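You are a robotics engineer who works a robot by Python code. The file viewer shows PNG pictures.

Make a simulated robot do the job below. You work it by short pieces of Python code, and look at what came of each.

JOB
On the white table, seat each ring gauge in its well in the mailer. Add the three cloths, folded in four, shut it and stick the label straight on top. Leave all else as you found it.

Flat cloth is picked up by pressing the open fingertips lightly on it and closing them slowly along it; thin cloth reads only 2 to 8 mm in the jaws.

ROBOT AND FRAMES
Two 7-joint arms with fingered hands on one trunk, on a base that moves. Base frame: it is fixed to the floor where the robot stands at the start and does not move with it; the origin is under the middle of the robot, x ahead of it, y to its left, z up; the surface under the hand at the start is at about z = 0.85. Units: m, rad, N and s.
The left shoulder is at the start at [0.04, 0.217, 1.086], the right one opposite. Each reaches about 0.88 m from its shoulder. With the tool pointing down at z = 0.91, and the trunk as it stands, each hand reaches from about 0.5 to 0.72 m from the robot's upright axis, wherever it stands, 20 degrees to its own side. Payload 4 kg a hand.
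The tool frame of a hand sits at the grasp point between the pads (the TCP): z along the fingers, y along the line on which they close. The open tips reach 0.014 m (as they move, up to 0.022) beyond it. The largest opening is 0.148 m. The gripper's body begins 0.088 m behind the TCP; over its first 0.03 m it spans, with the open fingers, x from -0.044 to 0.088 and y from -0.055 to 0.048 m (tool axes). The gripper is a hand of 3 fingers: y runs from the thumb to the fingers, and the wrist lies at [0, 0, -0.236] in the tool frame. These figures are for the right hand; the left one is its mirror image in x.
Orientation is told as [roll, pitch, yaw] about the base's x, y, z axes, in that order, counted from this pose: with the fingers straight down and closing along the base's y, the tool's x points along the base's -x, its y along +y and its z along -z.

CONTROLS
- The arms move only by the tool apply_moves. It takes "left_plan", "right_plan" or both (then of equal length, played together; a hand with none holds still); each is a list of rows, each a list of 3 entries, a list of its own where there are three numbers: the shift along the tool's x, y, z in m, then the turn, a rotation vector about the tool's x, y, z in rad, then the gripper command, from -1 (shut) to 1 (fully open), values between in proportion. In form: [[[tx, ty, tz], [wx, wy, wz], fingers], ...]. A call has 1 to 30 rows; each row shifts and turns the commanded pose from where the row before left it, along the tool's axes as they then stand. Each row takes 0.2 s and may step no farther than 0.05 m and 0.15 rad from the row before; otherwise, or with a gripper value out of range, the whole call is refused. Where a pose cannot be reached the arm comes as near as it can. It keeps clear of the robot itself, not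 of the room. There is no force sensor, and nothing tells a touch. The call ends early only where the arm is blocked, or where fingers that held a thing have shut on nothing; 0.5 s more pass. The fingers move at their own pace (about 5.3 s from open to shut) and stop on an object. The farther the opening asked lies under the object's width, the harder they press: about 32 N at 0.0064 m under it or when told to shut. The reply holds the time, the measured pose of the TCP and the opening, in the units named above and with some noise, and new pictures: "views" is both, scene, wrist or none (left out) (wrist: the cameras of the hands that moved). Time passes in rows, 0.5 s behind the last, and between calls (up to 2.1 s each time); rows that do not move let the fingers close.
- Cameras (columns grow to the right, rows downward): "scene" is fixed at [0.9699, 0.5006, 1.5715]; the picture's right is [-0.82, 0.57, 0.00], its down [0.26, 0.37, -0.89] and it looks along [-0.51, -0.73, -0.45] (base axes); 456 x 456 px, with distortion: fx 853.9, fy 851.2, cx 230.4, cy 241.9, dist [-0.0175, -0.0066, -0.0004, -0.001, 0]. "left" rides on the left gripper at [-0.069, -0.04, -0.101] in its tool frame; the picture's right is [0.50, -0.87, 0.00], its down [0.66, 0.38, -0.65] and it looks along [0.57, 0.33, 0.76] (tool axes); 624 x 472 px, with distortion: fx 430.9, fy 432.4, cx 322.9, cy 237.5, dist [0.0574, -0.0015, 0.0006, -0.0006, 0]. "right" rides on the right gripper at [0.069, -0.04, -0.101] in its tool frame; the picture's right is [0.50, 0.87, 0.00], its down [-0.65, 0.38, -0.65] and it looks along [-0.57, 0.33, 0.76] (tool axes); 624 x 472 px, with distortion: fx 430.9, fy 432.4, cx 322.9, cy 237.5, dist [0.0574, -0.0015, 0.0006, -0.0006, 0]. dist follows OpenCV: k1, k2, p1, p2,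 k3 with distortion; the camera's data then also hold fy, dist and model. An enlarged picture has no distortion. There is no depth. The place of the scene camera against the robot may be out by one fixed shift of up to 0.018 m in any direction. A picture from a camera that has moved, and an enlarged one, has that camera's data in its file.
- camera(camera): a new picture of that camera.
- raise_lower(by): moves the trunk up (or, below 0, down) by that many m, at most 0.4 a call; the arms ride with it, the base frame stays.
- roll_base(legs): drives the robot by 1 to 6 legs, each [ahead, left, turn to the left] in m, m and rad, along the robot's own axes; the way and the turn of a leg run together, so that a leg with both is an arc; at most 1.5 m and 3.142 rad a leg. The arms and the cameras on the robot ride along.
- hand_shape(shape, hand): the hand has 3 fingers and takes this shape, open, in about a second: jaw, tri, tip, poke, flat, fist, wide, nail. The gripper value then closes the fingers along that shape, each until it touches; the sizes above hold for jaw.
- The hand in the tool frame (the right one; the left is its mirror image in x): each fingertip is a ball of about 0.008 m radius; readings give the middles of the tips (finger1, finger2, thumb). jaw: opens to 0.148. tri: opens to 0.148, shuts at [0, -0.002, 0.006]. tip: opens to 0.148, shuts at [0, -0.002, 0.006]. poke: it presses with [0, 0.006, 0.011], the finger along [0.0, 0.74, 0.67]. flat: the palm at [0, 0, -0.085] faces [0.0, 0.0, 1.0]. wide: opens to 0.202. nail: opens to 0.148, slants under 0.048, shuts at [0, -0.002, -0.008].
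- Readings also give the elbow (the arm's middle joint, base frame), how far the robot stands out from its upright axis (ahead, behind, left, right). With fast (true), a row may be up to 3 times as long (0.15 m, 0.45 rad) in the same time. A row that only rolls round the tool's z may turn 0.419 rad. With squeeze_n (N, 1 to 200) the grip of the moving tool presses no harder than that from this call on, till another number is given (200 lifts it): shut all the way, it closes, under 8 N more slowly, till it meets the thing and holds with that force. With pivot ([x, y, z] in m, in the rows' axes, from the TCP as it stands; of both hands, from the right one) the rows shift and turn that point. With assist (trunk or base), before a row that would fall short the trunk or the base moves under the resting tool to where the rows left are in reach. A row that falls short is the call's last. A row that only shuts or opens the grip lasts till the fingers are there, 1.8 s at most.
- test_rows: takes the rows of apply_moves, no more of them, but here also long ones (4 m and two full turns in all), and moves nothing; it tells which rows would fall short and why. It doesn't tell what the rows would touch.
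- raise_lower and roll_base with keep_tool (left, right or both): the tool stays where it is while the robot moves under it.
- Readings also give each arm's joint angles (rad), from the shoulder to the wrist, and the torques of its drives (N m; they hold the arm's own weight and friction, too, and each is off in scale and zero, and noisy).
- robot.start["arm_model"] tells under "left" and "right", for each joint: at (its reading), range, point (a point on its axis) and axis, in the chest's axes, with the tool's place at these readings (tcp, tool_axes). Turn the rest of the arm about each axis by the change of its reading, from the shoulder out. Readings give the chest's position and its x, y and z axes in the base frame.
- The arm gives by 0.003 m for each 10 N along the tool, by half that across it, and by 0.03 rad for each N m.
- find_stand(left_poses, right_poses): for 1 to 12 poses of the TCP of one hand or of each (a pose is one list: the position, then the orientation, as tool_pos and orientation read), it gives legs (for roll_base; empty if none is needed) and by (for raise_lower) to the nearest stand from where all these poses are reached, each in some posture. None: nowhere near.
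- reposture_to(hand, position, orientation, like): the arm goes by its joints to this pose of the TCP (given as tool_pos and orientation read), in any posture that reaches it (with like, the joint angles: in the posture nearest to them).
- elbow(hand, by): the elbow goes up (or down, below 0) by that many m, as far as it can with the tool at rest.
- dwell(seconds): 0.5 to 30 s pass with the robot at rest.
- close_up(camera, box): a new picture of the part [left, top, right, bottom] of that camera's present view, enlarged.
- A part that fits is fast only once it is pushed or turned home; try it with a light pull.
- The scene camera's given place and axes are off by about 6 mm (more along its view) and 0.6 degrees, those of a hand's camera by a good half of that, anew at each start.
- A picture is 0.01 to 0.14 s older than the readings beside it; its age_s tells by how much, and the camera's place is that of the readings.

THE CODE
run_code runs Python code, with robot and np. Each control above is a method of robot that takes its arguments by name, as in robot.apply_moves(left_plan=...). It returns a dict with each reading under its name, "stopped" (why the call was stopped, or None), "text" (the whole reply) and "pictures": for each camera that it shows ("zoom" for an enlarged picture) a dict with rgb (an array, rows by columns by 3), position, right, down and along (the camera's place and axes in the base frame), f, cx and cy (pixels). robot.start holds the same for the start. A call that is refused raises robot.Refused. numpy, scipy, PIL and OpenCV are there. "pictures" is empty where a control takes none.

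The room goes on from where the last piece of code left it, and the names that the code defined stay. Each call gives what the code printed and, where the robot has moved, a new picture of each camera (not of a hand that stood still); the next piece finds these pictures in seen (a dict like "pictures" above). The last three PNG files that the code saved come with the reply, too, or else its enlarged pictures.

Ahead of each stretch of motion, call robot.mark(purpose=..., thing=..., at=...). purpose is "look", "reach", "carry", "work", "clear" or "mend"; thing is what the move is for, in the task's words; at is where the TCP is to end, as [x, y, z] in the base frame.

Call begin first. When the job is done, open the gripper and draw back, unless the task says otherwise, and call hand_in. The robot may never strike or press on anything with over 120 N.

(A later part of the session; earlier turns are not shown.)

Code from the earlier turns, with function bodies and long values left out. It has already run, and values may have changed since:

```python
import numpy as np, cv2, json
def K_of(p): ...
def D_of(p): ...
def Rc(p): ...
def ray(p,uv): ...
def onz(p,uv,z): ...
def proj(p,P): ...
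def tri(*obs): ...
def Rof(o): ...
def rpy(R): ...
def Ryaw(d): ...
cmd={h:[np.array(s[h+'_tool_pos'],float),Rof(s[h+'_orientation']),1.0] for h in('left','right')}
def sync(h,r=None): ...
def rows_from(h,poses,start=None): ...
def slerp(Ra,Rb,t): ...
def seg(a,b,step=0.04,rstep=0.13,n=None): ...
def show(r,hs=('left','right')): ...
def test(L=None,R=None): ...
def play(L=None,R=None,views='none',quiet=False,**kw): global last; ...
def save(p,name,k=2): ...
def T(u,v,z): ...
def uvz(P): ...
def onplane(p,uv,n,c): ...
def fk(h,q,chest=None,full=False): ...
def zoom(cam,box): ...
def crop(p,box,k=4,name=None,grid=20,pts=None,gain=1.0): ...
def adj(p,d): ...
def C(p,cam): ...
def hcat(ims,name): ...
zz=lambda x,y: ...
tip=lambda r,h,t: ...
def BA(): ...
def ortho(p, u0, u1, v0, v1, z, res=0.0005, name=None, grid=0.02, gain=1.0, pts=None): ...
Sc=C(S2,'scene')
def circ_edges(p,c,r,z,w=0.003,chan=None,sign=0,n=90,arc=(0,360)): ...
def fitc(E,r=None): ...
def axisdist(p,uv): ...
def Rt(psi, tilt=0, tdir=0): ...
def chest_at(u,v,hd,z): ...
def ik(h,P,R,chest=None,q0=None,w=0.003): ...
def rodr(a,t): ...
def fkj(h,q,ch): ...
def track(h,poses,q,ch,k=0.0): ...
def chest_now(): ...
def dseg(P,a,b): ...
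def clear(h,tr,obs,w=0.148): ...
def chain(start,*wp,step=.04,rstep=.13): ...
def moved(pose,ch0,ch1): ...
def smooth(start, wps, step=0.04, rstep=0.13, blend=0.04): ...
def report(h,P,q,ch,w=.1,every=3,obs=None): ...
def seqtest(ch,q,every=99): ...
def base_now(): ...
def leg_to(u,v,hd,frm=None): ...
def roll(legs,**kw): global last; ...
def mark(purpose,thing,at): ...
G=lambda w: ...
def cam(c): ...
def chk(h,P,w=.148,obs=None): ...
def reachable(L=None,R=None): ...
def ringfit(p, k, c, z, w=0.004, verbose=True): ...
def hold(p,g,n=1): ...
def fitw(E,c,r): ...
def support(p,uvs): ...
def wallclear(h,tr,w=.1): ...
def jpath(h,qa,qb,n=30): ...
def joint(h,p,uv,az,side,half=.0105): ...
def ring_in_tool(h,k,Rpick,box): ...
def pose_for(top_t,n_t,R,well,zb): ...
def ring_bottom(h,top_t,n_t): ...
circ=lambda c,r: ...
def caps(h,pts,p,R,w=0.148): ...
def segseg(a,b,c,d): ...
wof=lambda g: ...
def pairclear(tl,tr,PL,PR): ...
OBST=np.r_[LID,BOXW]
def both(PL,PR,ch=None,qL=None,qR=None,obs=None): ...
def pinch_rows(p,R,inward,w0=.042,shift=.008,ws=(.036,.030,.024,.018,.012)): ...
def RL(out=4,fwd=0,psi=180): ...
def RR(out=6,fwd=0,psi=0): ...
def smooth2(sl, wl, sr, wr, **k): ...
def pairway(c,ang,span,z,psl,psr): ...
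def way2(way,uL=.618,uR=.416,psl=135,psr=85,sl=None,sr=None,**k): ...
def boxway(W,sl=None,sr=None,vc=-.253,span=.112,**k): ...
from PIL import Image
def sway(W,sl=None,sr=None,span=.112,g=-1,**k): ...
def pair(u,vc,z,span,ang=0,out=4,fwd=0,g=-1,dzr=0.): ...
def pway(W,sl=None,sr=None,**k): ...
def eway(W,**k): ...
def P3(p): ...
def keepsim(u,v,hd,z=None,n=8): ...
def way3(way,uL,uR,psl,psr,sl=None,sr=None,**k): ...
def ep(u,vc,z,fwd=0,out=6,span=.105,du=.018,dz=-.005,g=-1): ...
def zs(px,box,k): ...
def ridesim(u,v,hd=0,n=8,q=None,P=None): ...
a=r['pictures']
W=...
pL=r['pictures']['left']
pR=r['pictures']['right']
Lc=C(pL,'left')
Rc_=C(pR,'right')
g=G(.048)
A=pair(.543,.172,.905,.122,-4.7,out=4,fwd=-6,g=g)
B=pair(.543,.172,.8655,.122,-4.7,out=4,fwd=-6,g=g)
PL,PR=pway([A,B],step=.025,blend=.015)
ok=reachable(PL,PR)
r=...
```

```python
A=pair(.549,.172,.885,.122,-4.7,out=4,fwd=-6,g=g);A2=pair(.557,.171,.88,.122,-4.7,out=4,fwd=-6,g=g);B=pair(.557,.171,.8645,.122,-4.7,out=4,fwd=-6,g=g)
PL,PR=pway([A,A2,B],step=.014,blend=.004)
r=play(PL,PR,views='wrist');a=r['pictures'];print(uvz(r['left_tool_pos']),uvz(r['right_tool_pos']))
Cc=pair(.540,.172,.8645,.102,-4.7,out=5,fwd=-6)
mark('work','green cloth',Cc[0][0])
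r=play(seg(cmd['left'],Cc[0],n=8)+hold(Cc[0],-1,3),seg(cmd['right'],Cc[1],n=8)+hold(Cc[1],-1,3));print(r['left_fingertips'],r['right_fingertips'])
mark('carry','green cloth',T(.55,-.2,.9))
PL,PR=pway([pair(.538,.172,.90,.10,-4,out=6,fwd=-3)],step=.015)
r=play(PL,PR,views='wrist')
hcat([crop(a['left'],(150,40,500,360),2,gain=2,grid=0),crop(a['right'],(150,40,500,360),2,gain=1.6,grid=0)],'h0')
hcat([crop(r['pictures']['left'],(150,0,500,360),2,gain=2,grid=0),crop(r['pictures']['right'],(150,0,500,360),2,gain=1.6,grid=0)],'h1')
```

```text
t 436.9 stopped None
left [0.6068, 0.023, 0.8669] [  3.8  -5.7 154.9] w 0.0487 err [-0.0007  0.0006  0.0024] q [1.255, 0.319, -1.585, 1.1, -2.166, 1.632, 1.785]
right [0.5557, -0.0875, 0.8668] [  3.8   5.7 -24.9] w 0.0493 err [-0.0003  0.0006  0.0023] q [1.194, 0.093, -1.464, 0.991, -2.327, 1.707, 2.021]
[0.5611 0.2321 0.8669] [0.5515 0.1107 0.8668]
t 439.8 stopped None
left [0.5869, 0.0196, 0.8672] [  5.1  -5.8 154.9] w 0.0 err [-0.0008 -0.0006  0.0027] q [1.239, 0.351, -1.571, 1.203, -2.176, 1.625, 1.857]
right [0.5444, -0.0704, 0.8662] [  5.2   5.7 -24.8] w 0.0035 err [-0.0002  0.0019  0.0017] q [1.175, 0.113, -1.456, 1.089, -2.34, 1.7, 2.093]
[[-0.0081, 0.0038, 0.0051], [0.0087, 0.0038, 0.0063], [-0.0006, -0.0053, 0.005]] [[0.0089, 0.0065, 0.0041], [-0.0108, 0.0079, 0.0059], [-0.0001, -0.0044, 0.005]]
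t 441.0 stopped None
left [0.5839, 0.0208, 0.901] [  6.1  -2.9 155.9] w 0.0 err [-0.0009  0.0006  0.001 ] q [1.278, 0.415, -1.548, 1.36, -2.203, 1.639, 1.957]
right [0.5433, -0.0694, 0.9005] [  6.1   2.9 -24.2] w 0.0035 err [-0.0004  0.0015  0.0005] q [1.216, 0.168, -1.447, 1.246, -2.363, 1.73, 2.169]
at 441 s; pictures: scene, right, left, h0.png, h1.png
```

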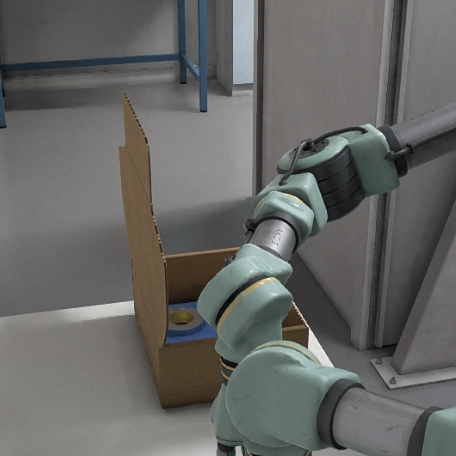

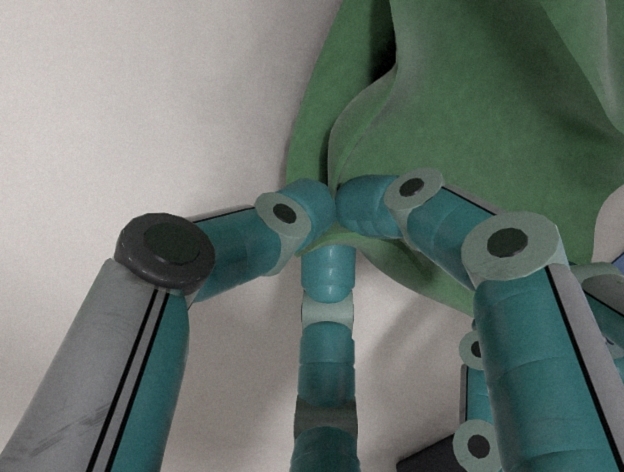

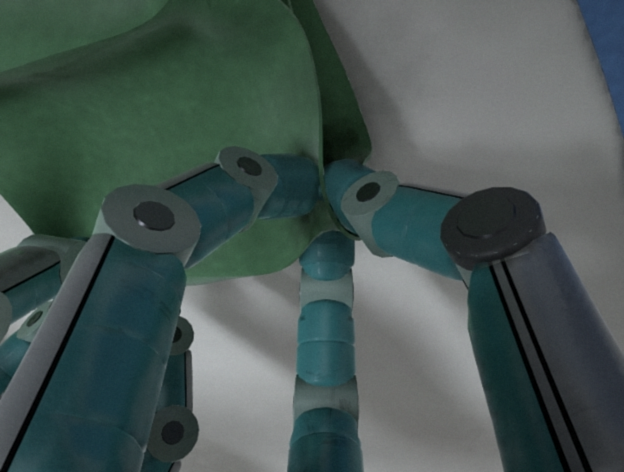

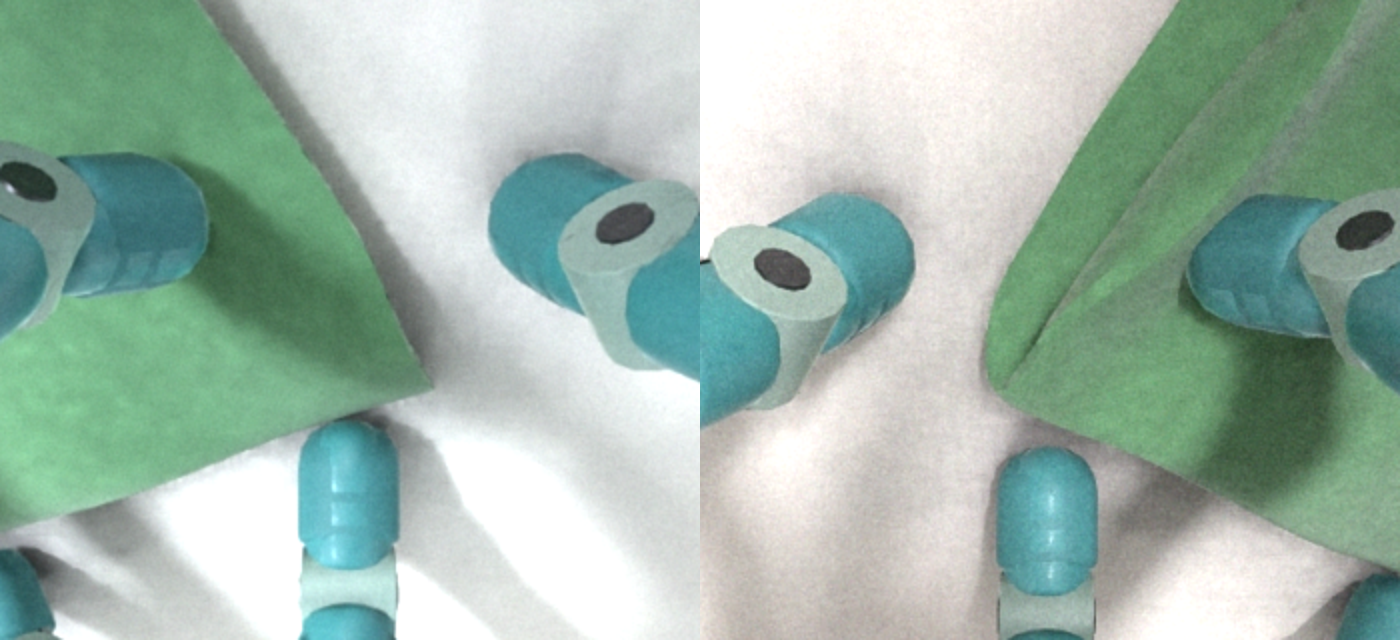

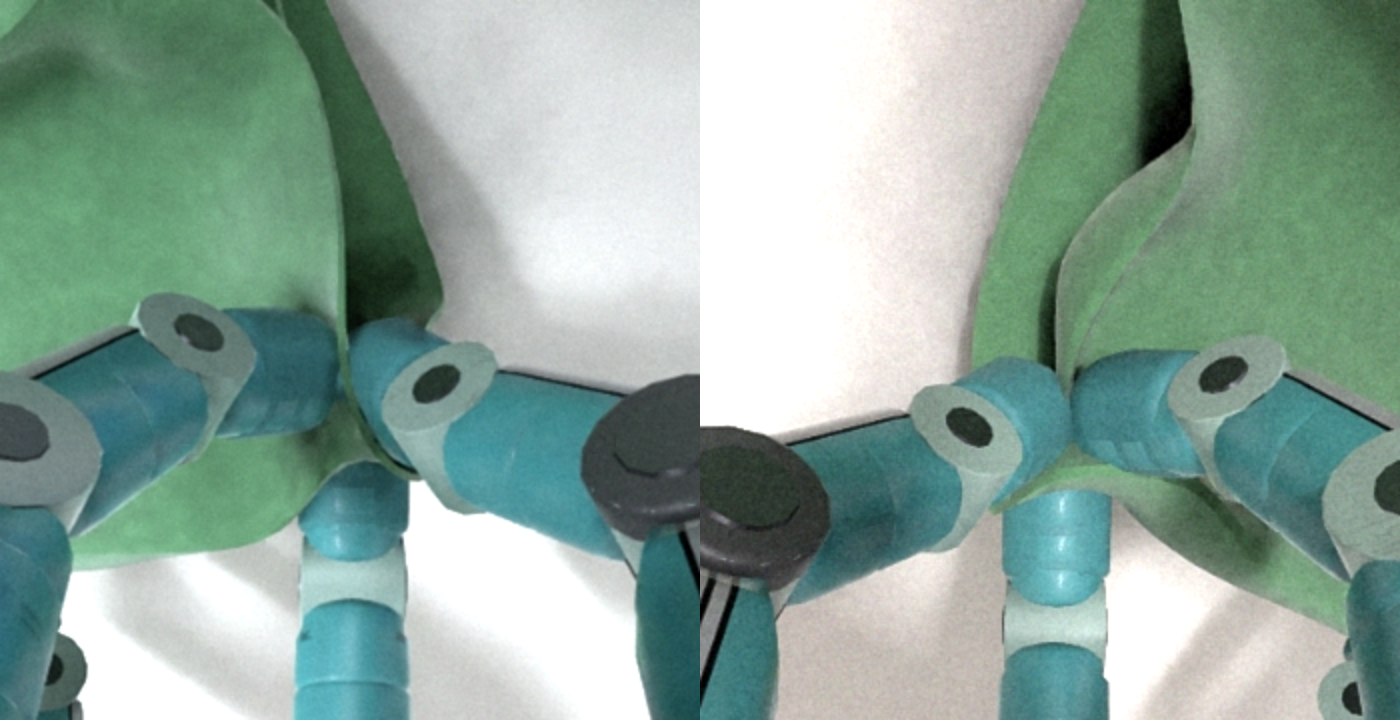

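```python
PL,PR=pway([pair(.50,.165,.97,.10,-2,out=6),pair(.44,.125,1.10,.10,0,out=6)],step=.028,blend=.03)
both(PL,PR)
r=play(PL,PR)
z1=zoom('scene',[290,300,456,456]); Image.fromarray(z1['rgb']).resize((912,int(912*z1['rgb'].shape[0]/z1['rgb'].shape[1]))).save('z1.png')
```

```text
left rows 10 err 0.0 box (0.227, 'prox', 7) wall (0.314, 'prox', 0) q [ 1.58  0.45 -1.42  1.91 -2.15  1.97  2.38] elb [0.38 0.47 1.29]
right rows 10 err 0.0 box (0.09, 'fore', 0) wall (0.317, 'prox', 0) q [ 1.52  0.41 -1.34  1.89 -2.24  2.07  2.35] elb [ 0.38 -0.22  1.28]
pair (0.025, 'palm', 'palm', 9)
t 444.2 stopped None
left [0.4713, 0.0129, 1.1005] [  6.1  -0.1 159.5] w 0.0003 err [-0.0021  0.0014  0.0005] q [1.574, 0.466, -1.41, 1.936, -2.152, 1.976, 2.393]
right [0.4379, -0.0804, 1.1004] [  6.1   0.1 -20.3] w 0.0035 err [-0.0008  0.0019  0.0004] q [1.508, 0.4, -1.323, 1.904, -2.262, 2.093, 2.358]
at 445 s; pictures: scene, right, left, z1.png
```

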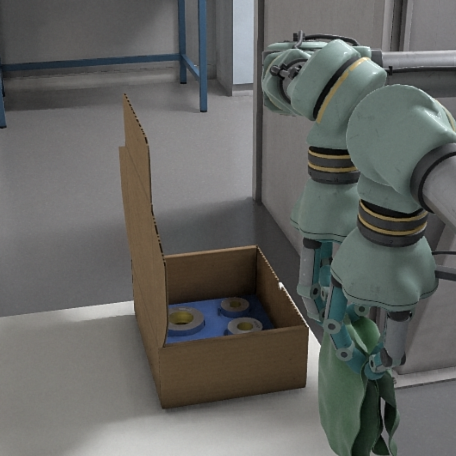

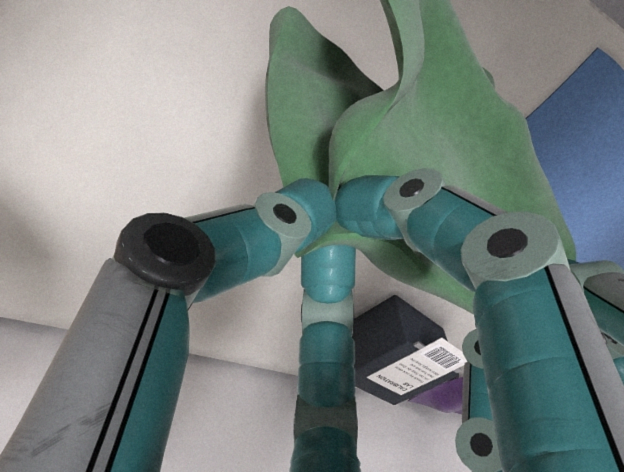

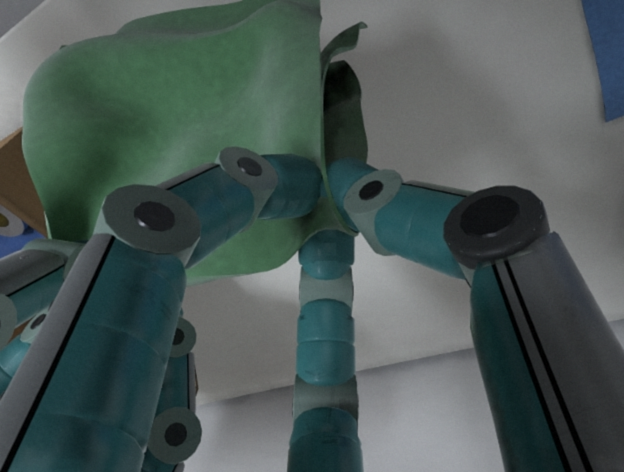

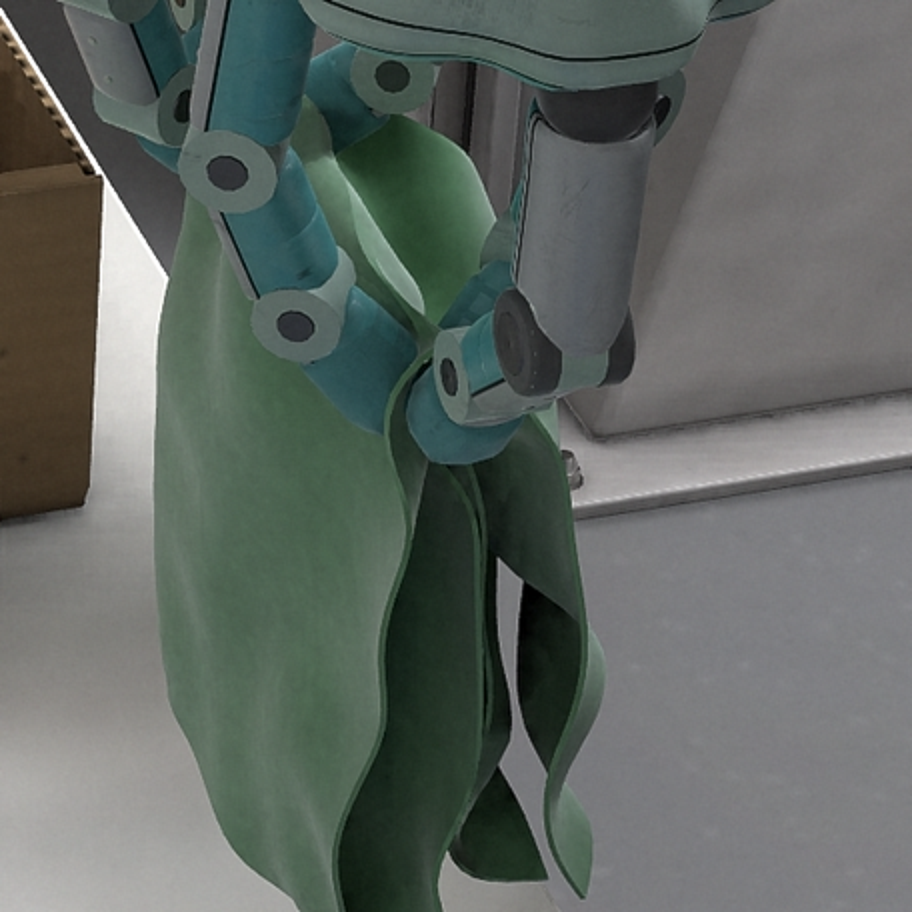

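```python
for px in [(360,346),(390,388),(372,362),(258,202),(420,355)]: print(px,P3(onz(Sc,px,0)))
print([(a[0][0],a[1][0]) for a in ridesim(-.07,-.23)])
```

```text
(360, 346) [-0.25, -1.385, 0.0]
(390, 388) [-0.252, -1.145, 0.0]
(372, 362) [-0.253, -1.289, 0.0]
(258, 202) [-0.239, -2.599, 0.0]
(420, 355) [-0.419, -1.287, 0.0]
[(0.197, 0.139), (0.172, 0.137), (0.154, 0.136), (0.147, 0.137), (0.151, 0.136), (0.141, 0.136), (0.136, 0.136), (0.137, 0.137)]
at 445 s; pictures: none, as the robot has not moved
```

```python
r=roll([leg_to(-.07,-.245,0)])
print(r['left_grip_width'],r['right_grip_width'])
W=[pair(.355,-.252,1.05,.10,0,out=6),pair(.36,-.253,.995,.10,0,out=6),pair(.43,-.253,.985,.10,0,out=6),pair(.47,-.253,.955,.10,0,out=5,fwd=3),pair(.505,-.253,.92,.10,0,out=4,fwd=9),pair(.545,-.253,.905,.10,0,out=4,fwd=17)]
PL,PR=pway(W,step=.022,blend=.015)
both(PL,PR);ok=reachable(PL,PR);print(ok)
```

```text
t 450.8 stopped None base [-0.0721 -0.2445  0.    ] hd 0.11079620164395579 [-0.1524, -0.2043, -0.352] chest [-0.0648 -0.2425  1.2879]
left [ 0.3709 -0.1827  1.1   ] [  6.1879  -0.2292 179.9833]
right [ 0.372  -0.2818  1.1001] [5.9015 0.1146 0.0746]
0.0003 0.0035
left rows 17 err 0.0 box (0.015, 'prox', 15) wall (0.311, 'fing', 16) q [ 1.26  0.25 -1.56  1.28 -2.5   1.45  2.25] elb [0.31 0.04 1.18]
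right rows 17 err 0.0 box (0.011, 'prox', 15) wall (0.311, 'fing', 16) q [ 1.19  0.31 -1.43  1.32 -2.59  1.52  2.16] elb [ 0.31 -0.54  1.16]
pair (0.018, 'palm', 'palm', 16)
True
at 452 s; pictures: scene, right, left
```

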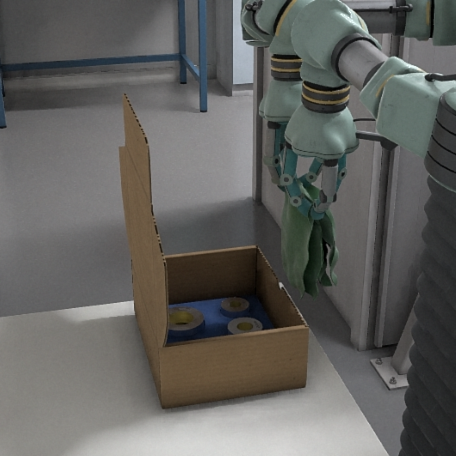

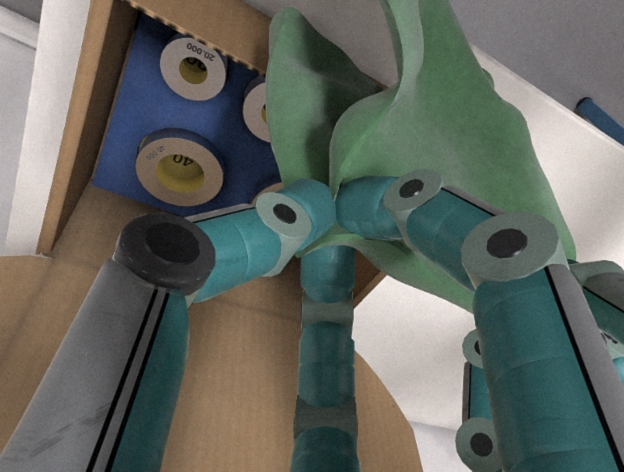

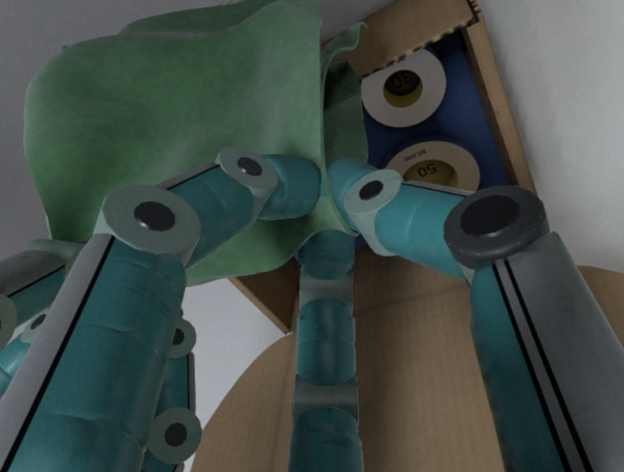

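```python
W=[pair(.335,-.25,1.095,.10,0,out=6),pair(.34,-.253,1.005,.10,0,out=6),pair(.43,-.253,.985,.10,0,out=6),pair(.47,-.253,.955,.10,0,out=5,fwd=3),pair(.505,-.253,.92,.10,0,out=4,fwd=9),pair(.545,-.253,.905,.10,0,out=4,fwd=17)]
PL,PR=pway(W,step=.022,blend=.015)
both(PL,PR);ok=reachable(PL,PR);print(ok)
if ok:
    mark('carry','green cloth',W[-1][0][0])
    r=play(PL,PR)
    z1=zoom('scene',[150,230,330,410]); Image.fromarray(z1['rgb']).resize((912,912)).save('z1.png')
```

```text
left rows 20 err 0.0 box (0.015, 'prox', 18) wall (0.311, 'fing', 19) q [ 1.26  0.25 -1.56  1.28 -2.5   1.45  2.25] elb [0.31 0.04 1.18]
right rows 20 err 0.0001 box (0.011, 'prox', 18) wall (0.311, 'fing', 19) q [ 1.19  0.31 -1.43  1.32 -2.59  1.52  2.16] elb [ 0.31 -0.54  1.16]
pair (0.018, 'palm', 'palm', 19)
True
t 460.0 stopped None
left [0.44, -0.3813, 0.9053] [  3.8  16.9 159.6] w 0.0003 err [-0.0007 -0.0018  0.0003] q [1.26, 0.258, -1.548, 1.306, -2.51, 1.468, 2.251]
right [0.4052, -0.4744, 0.905] [  4.2 -16.7 -20. ] w 0.0035 err [-0.0008 -0.0011  0.    ] q [1.199, 0.307, -1.438, 1.34, -2.588, 1.536, 2.168]
at 460 s; pictures: scene, right, left, z1.png
```

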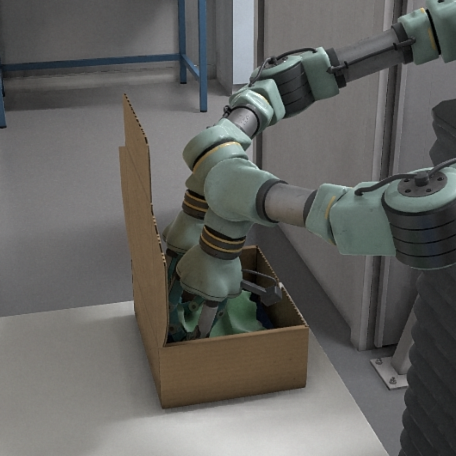

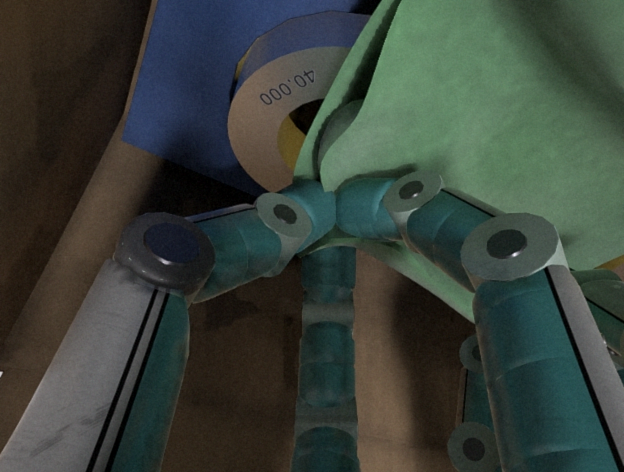

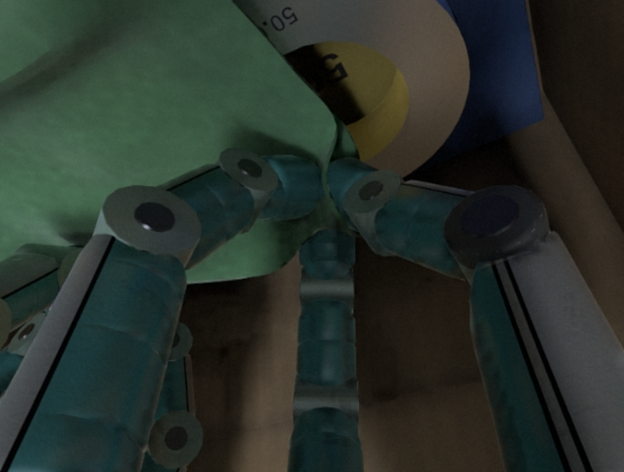

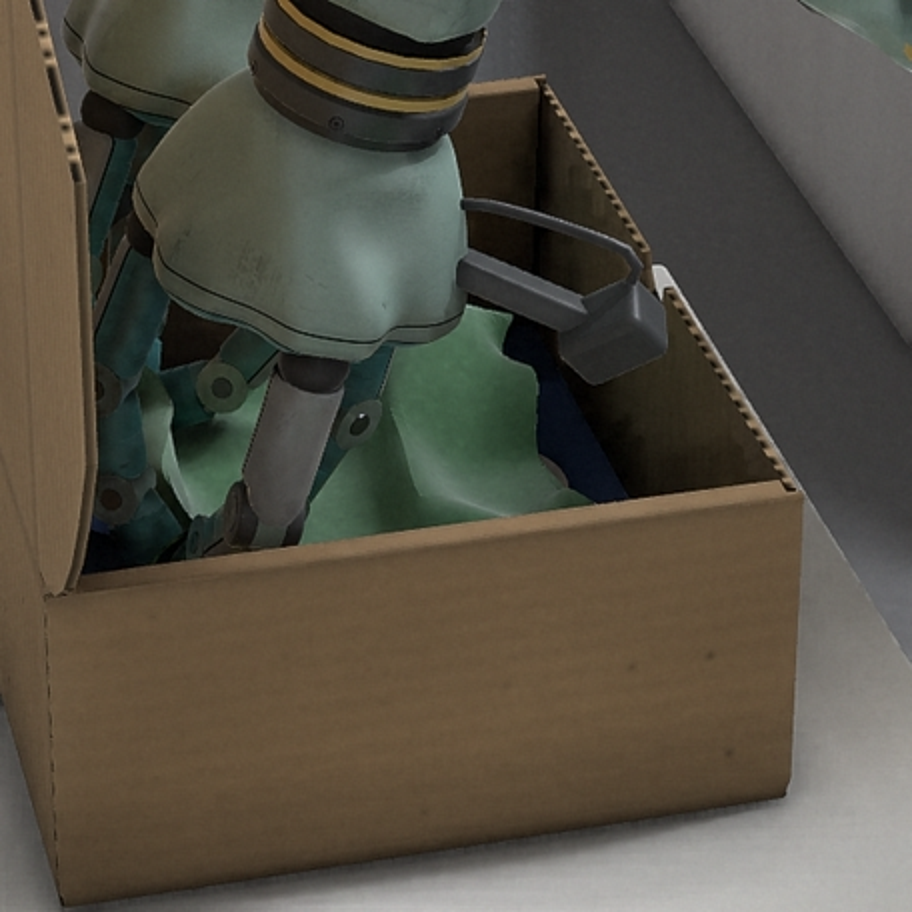

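```python
g=G(.024)
mark('clear','green cloth',T(.42,-.2,1.06))
A=pair(.546,-.253,.899,.10,0,out=4,fwd=17)
Ao=pair(.546,-.253,.899,.10,0,out=4,fwd=17,g=g)
W=[pair(.545,-.253,.93,.10,0,out=4,fwd=17,g=g),pair(.52,-.253,.99,.11,0,out=4,fwd=10,g=g),pair(.43,-.253,1.06,.19,0,out=4,fwd=0,g=G(.046))]
PL,PR=pway(W,sl=Ao[0],sr=Ao[1],step=.03,blend=.02)
both(PL,PR)
r=play([A[0]]+hold(Ao[0],g,2)+PL,[A[1]]+hold(Ao[1],g,2)+PR)
pL=cam('left');pR=cam('right');Lc=C(pL,'left');Rc_=C(pR,'right')
hcat([ortho(Lc,.39,.61,-.38,-.12,.887,res=.0004,gain=2,grid=.02),ortho(Rc_,.39,.61,-.38,-.12,.887,res=.0004,gain=1.6,grid=.02)],'o1')
z1=zoom('scene',[150,230,330,410]); Image.fromarray(z1['rgb']).resize((912,912)).save('z1.png')
```

```text
left rows 9 err 0.0001 box (0.009, 'prox', 0) wall (0.311, 'fing', 0) q [ 1.54  0.46 -1.49  1.7  -2.19  1.91  2.19] elb [0.31 0.11 1.28]
right rows 9 err 0.0001 box (0.005, 'prox', 0) wall (0.311, 'fing', 0) q [ 1.47  0.51 -1.4   1.73 -2.28  2.    2.12] elb [ 0.3  -0.61  1.26]
pair (0.018, 'palm', 'palm', 0)
t 463.6 stopped None
left [0.3471, -0.2994, 1.0609] [  3.8   0.2 159.6] w 0.0452 err [-0.0014 -0.002   0.0009] q [1.539, 0.466, -1.489, 1.723, -2.194, 1.918, 2.204]
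right [0.281, -0.4771, 1.0599] [  4.2  -0.2 -20.1] w 0.0452 err [-0.0016 -0.0015 -0.0001] q [1.475, 0.517, -1.398, 1.751, -2.279, 2.005, 2.128]
at 464 s; pictures: scene, right, left, o1.png, z1.png
```

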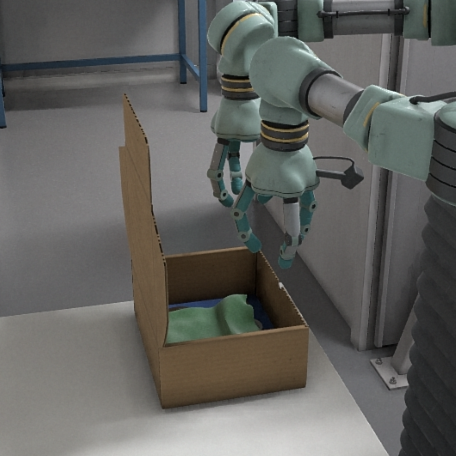

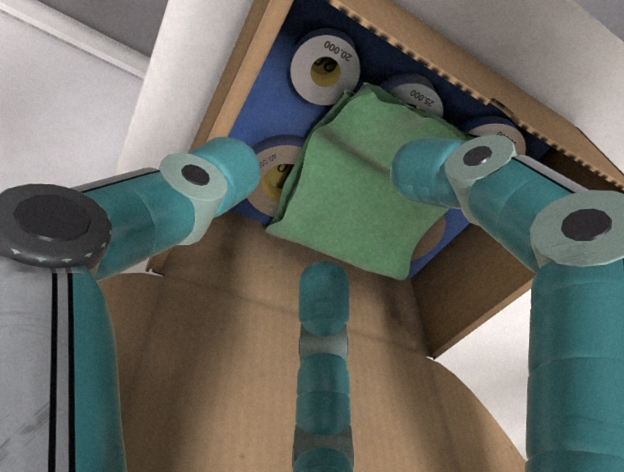

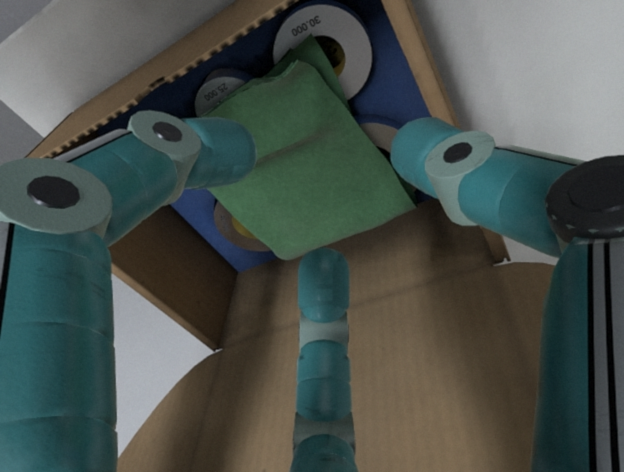

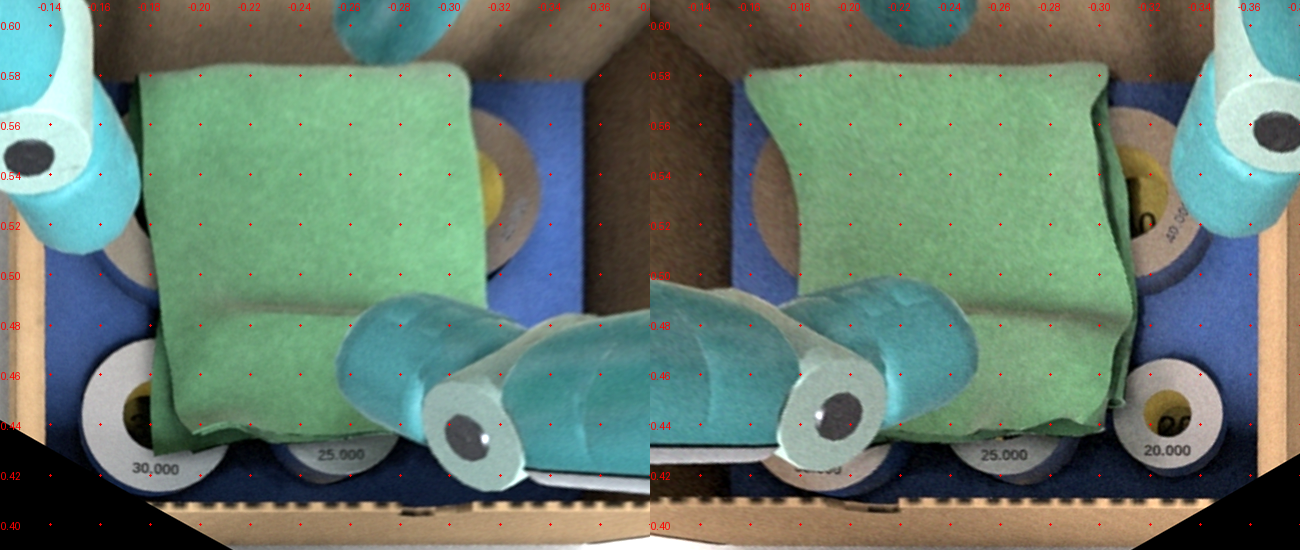

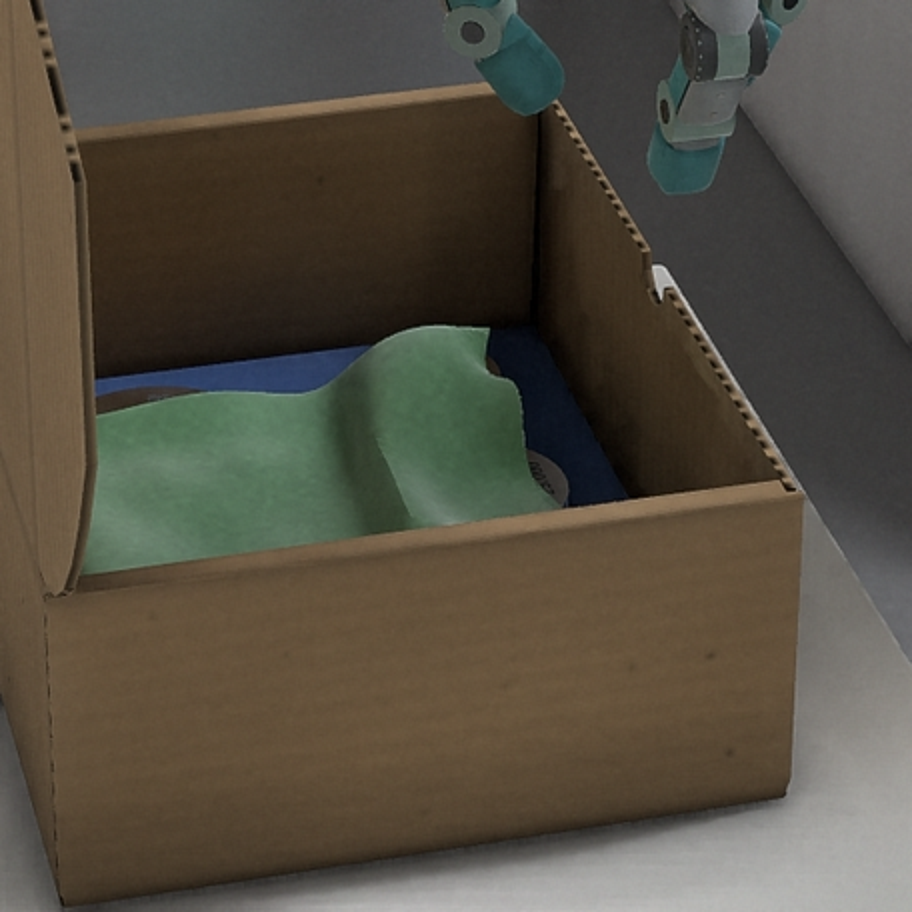

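```python
print([(a[0][0],a[1][0]) for a in ridesim(.04,.39,n=12)])
mark('reach','blue cloth',T(.61,.33,.862))
r=roll([leg_to(.04,.39,0)])
pL=cam('left');pR=cam('right');Lc=C(pL,'left');Rc_=C(pR,'right')
hcat([ortho(Lc,.33,.92,.2,.82,.852,res=.0009,gain=1.6,grid=.04),ortho(Rc_,.33,.92,.2,.82,.852,res=.0009,gain=1.3,grid=.04)],'o1')
```

```text
[(0.096, 0.096), (0.087, 0.087), (0.08, 0.077), (0.097, 0.068), (0.133, 0.059), (0.178, 0.061), (0.227, 0.079), (0.277, 0.098), (0.329, 0.123), (0.381, 0.143), (0.433, 0.156), (0.486, 0.176)]
t 467.4 stopped None base [0.0391 0.369  0.    ] hd 0.24493049858409277 [0.1647, 0.3325, -0.345] chest [0.0444 0.3675 1.2879]
left [0.5384 0.4541 1.0609] [  3.7242   0.1146 179.9833]
right [0.5389 0.2641 1.0596] [ 4.2972 -0.1146  0.3038]
at 467 s; pictures: scene, right, left, o1.png
```

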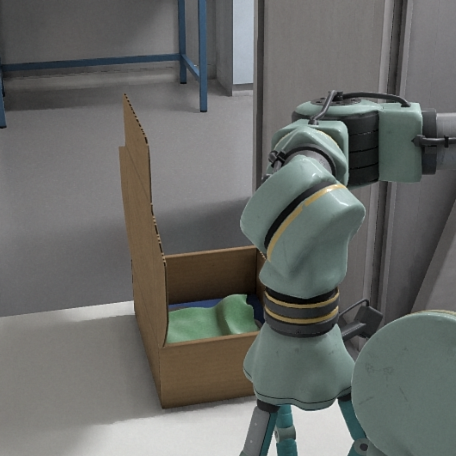

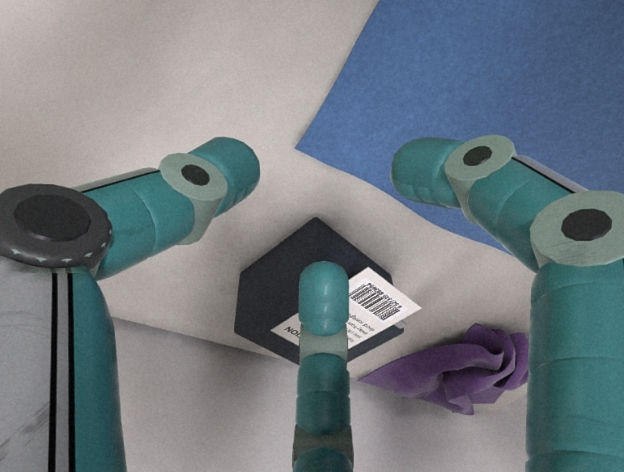

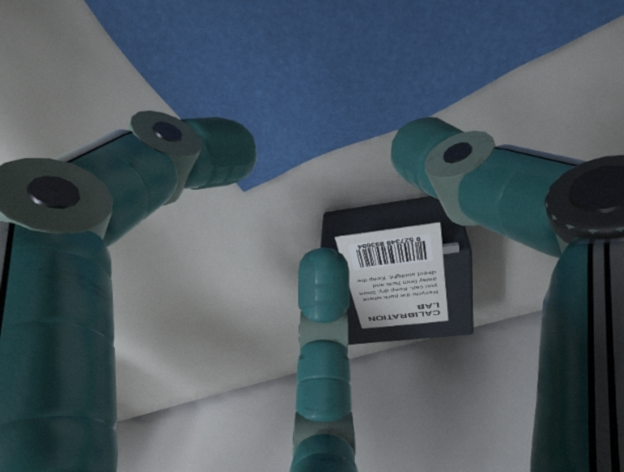

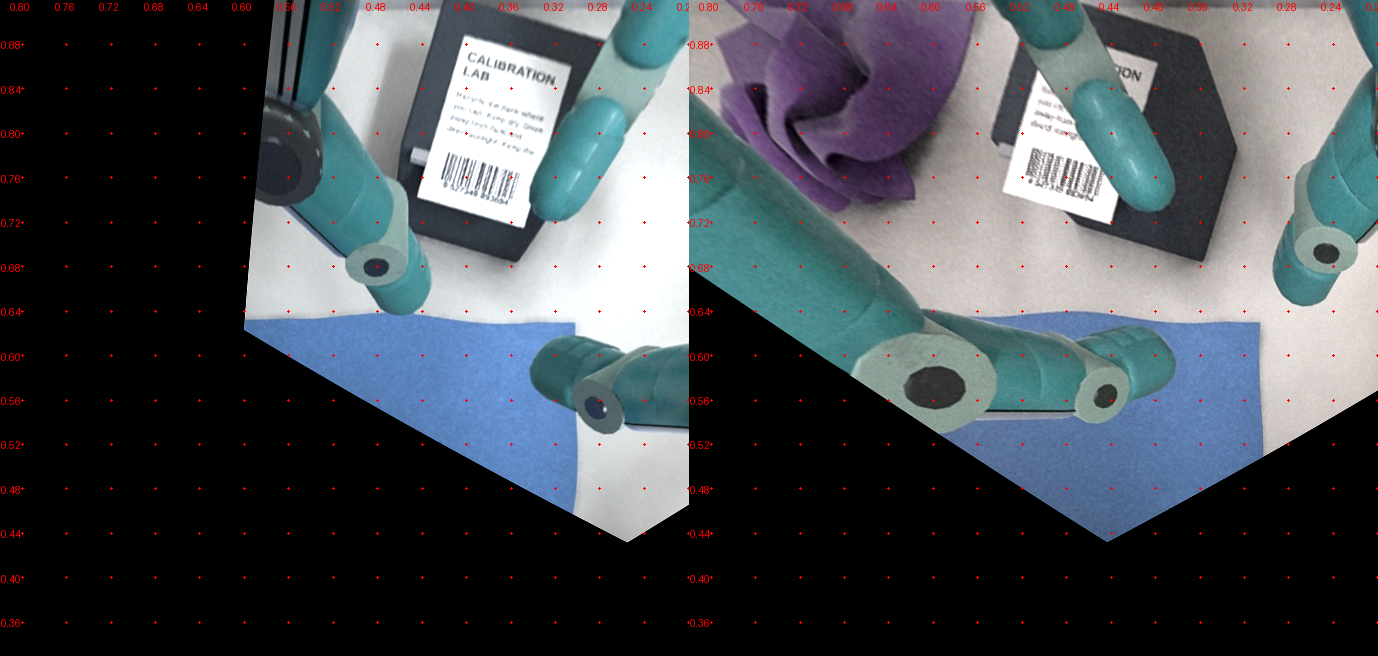

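```python
def quadpts(c,z0,z1,d=.008):
    c=[np.array(x) for x in c];P=[]
    for a,b in zip(c,c[1:]+c[:1]):
        for t in np.linspace(0,1,int(np.linalg.norm(b-a)/d)+2):
            for z in np.arange(z0,z1+1e-6,d): P.append(T(*(a+(b-a)*t),z))
    return P
DISP=np.array(quadpts([(.685,.357),(.715,.458),(.815,.428),(.785,.327)],.853,.925)+quadpts([(.66,.391),(.681,.46),(.79,.424),(.769,.355)],.925,.925))
OB2=np.vstack([OBST,DISP])
g=G(.045)
hl=(T(.611,.326,.92),Rt(105),g);hr=(T(.375,.33,.92),Rt(15),g)
PL,PR=smooth2(cmd['left'],[(T(.60,.35,.99),Rt(120),g),hl],cmd['right'],[(T(.40,.31,.99),Rt(12),g),hr])
t=both(PL,PR,obs=OB2)
tl=(T(.611,.323,.861),Rt(105),g);tr_=(T(.375,.33,.861),Rt(15),g)
QL,QR=smooth2(PL[-1],[tl,(T(.60,.335,.91),Rt(105),-1),(T(.60,.40,.965),Rt(105),-1)],PR[-1],[tr_,(T(.385,.335,.91),Rt(15),-1),(T(.385,.40,.965),Rt(15),-1)])
t2=both(QL,QR,qL=t[0][-1][0],qR=t[1][-1][0],obs=OB2)
ch=chest_at(.045,.51,0,1.288)
a=moved(QL[-1],chest_now(),ch);b=moved(QR[-1],chest_now(),ch)
SL,SR=smooth2(a,[(T(.60,.58,.92),Rt(105,15,270),-1),(T(.60,.595,.872),Rt(105,25,270),-1)],b,[(T(.385,.58,.92),Rt(15,15,270),-1),(T(.385,.595,.872),Rt(15,25,270),-1)])
t3=both(SL,SR,ch,t2[0][-1][0],t2[1][-1][0],obs=OB2)
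```

```text
left rows 12 err 0.0 box (0.031, 'fing', 11) wall (0.23, 'prox', 11) q [ 1.4  -0.07 -1.75  0.9  -2.07  1.59  0.77] elb [0.44 0.53 1.22]
right rows 12 err 0.0 box (0.144, 'elbow', 9) wall (0.321, 'prox', 0) q [ 1.2   0.36 -1.63  2.15 -2.61  1.96  2.46] elb [0.41 0.05 1.16]
pair (0.054, 'prox', 'prox', 5)
left rows 6 err 0.0002 box (0.019, 'prox', 0) wall (0.23, 'prox', 0) q [ 1.5   0.18 -1.74  1.24 -2.07  1.64  0.84] elb [0.44 0.62 1.26]
right rows 6 err 0.0 box (0.15, 'elbow', 0) wall (0.413, 'elbow', 5) q [ 1.28  0.16 -1.56  2.02 -2.53  2.04  2.47] elb [0.43 0.12 1.18]
pair (0.089, 'fore1', 'wrist', 1)
left rows 4 err 0.0001 box (0.111, 'fing', 0) wall (0.152, 'elbow', 3) q [ 1.16  0.47 -1.5   1.25 -1.88  1.24  0.6 ] elb [0.39 0.87 1.16]
right rows 4 err 0.0001 box (0.282, 'elbow', 1) wall (0.342, 'wrist', 3) q [ 1.24 -0.29 -1.89  1.36 -2.51  2.14  2.31] elb [0.4  0.43 1.17]
pair (0.056, 'fore1', 'wrist', 3)
at 467 s; pictures: none, as the robot has not moved
```

```python
r=play(PL,PR,views='wrist')
pL=r['pictures']['left'];pR=r['pictures']['right'];Lc=C(pL,'left');Rc_=C(pR,'right')
hcat([ortho(Lc,.55,.70,.26,.40,.852,res=.00025,gain=1.6,grid=.01),ortho(Rc_,.32,.47,.27,.41,.852,res=.00025,gain=1.3,grid=.01)],'o1')
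```

```text
t 471.1 stopped None
left [0.6874, 0.0948, 0.9199] [-0.1  0.1 84.9] w 0.0452 err [ 0.0012  0.001  -0.0001] q [1.41, -0.051, -1.754, 0.937, -2.073, 1.587, 0.799]
right [0.4676, 0.1796, 0.9195] [-0.2  0.  -5.4] w 0.0452 err [ 0.0014  0.0002 -0.0005] q [1.201, 0.356, -1.63, 2.152, -2.613, 1.967, 2.47]
at 471 s; pictures: scene, right, left, o1.png
```

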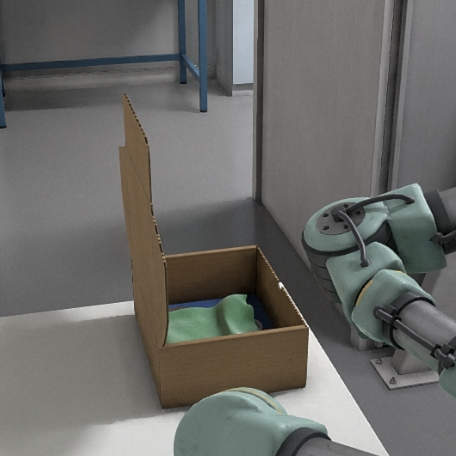

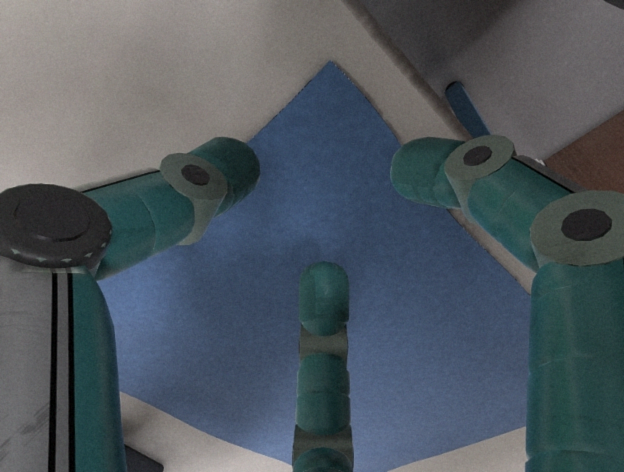

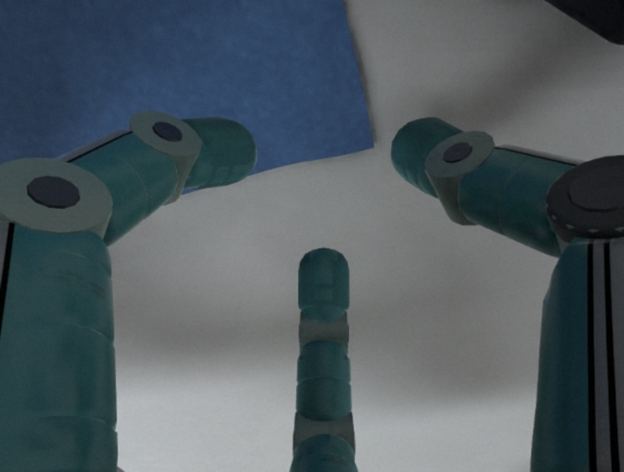

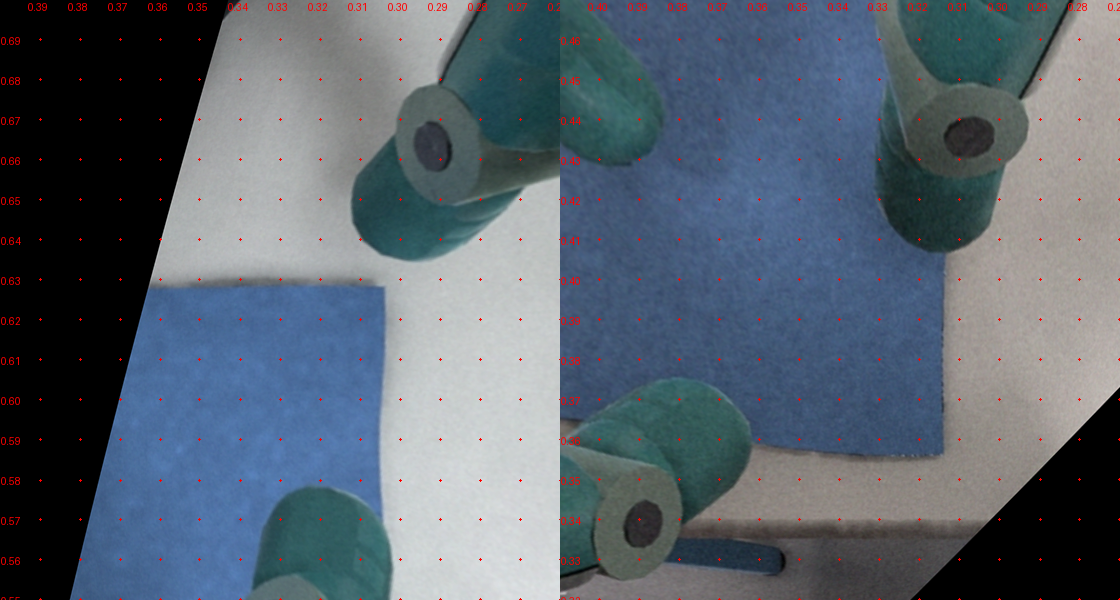

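```python
tl=(T(.608,.322,.8605),Rt(105),g);tr_=(T(.374,.333,.8605),Rt(15),g)
PL,PR=smooth2(cmd['left'],[tl],cmd['right'],[tr_],step=.022)
r=play(PL,PR,views='wrist');a=r['pictures'];print(uvz(r['left_tool_pos']),uvz(r['right_tool_pos']))
cl=(T(.597,.330,.8605),Rt(105),-1);cr=(T(.385,.341,.8605),Rt(15),-1)
mark('work','blue cloth',T(.60,.595,.872))
r=play(seg(cmd['left'],cl,n=8)+hold(cl,-1,3),seg(cmd['right'],cr,n=8)+hold(cr,-1,3));print(r['left_fingertips'],r['right_fingertips'])
PL,PR=smooth2(cmd['left'],[(T(.597,.342,.90),Rt(105),-1)],cmd['right'],[(T(.385,.352,.90),Rt(15),-1)],step=.016)
r=play(PL,PR,views='wrist')
hcat([crop(a['left'],(150,40,500,360),2,gain=2,grid=0),crop(a['right'],(150,40,500,360),2,gain=1.6,grid=0)],'h0')
hcat([crop(r['pictures']['left'],(0,0,624,472),1.2,gain=2,grid=0),crop(r['pictures']['right'],(0,0,624,472),1.2,gain=1.6,grid=0)],'h1')
```

```text
t 472.4 stopped None
left [0.6824, 0.0913, 0.8648] [-0.1  0.  84.9] w 0.0461 err [0.0005 0.0002 0.0043] q [1.304, -0.115, -1.772, 0.778, -2.084, 1.501, 0.757]
right [0.4676, 0.1838, 0.8648] [ 0.  -0.2 -5.3] w 0.0461 err [0.0013 0.0012 0.0043] q [1.096, 0.351, -1.682, 2.054, -2.697, 1.874, 2.452]
[0.6083 0.3224 0.8648] [0.3748 0.3346 0.8648]
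t 475.3 stopped None
left [0.6757, 0.102, 0.864] [-0.4  0.3 84.9] w 0.0072 err [ 0.0013 -0.0004  0.0035] q [1.309, -0.058, -1.775, 0.908, -2.108, 1.491, 0.838]
right [0.4805, 0.1883, 0.8656] [ 0.   0.  -5.2] w 0.0009 err [0.0011 0.0021 0.0051] q [1.103, 0.326, -1.67, 2.005, -2.674, 1.868, 2.426]
[[-0.0123, 0.0074, -0.0003], [0.0078, 0.0083, 0.0048], [0.0002, -0.0045, 0.0053]] [[0.0047, 0.0017, 0.0072], [-0.0106, 0.0042, 0.0059], [0.0008, -0.0094, 0.006]]
t 476.9 stopped None
left [0.679, 0.1142, 0.8996] [-0.1  0.1 84.9] w 0.0061 err [ 0.0004  0.0006 -0.0004] q [1.382, 0.012, -1.77, 1.054, -2.1, 1.546, 0.88]
right [0.4854, 0.197, 0.8999] [-0.2  0.  -5.3] w 0.002 err [ 0.0022  0.0004 -0.0001] q [1.168, 0.297, -1.637, 2.047, -2.634, 1.941, 2.443]
at 478 s; pictures: scene, right, left, h0.png, h1.png
```

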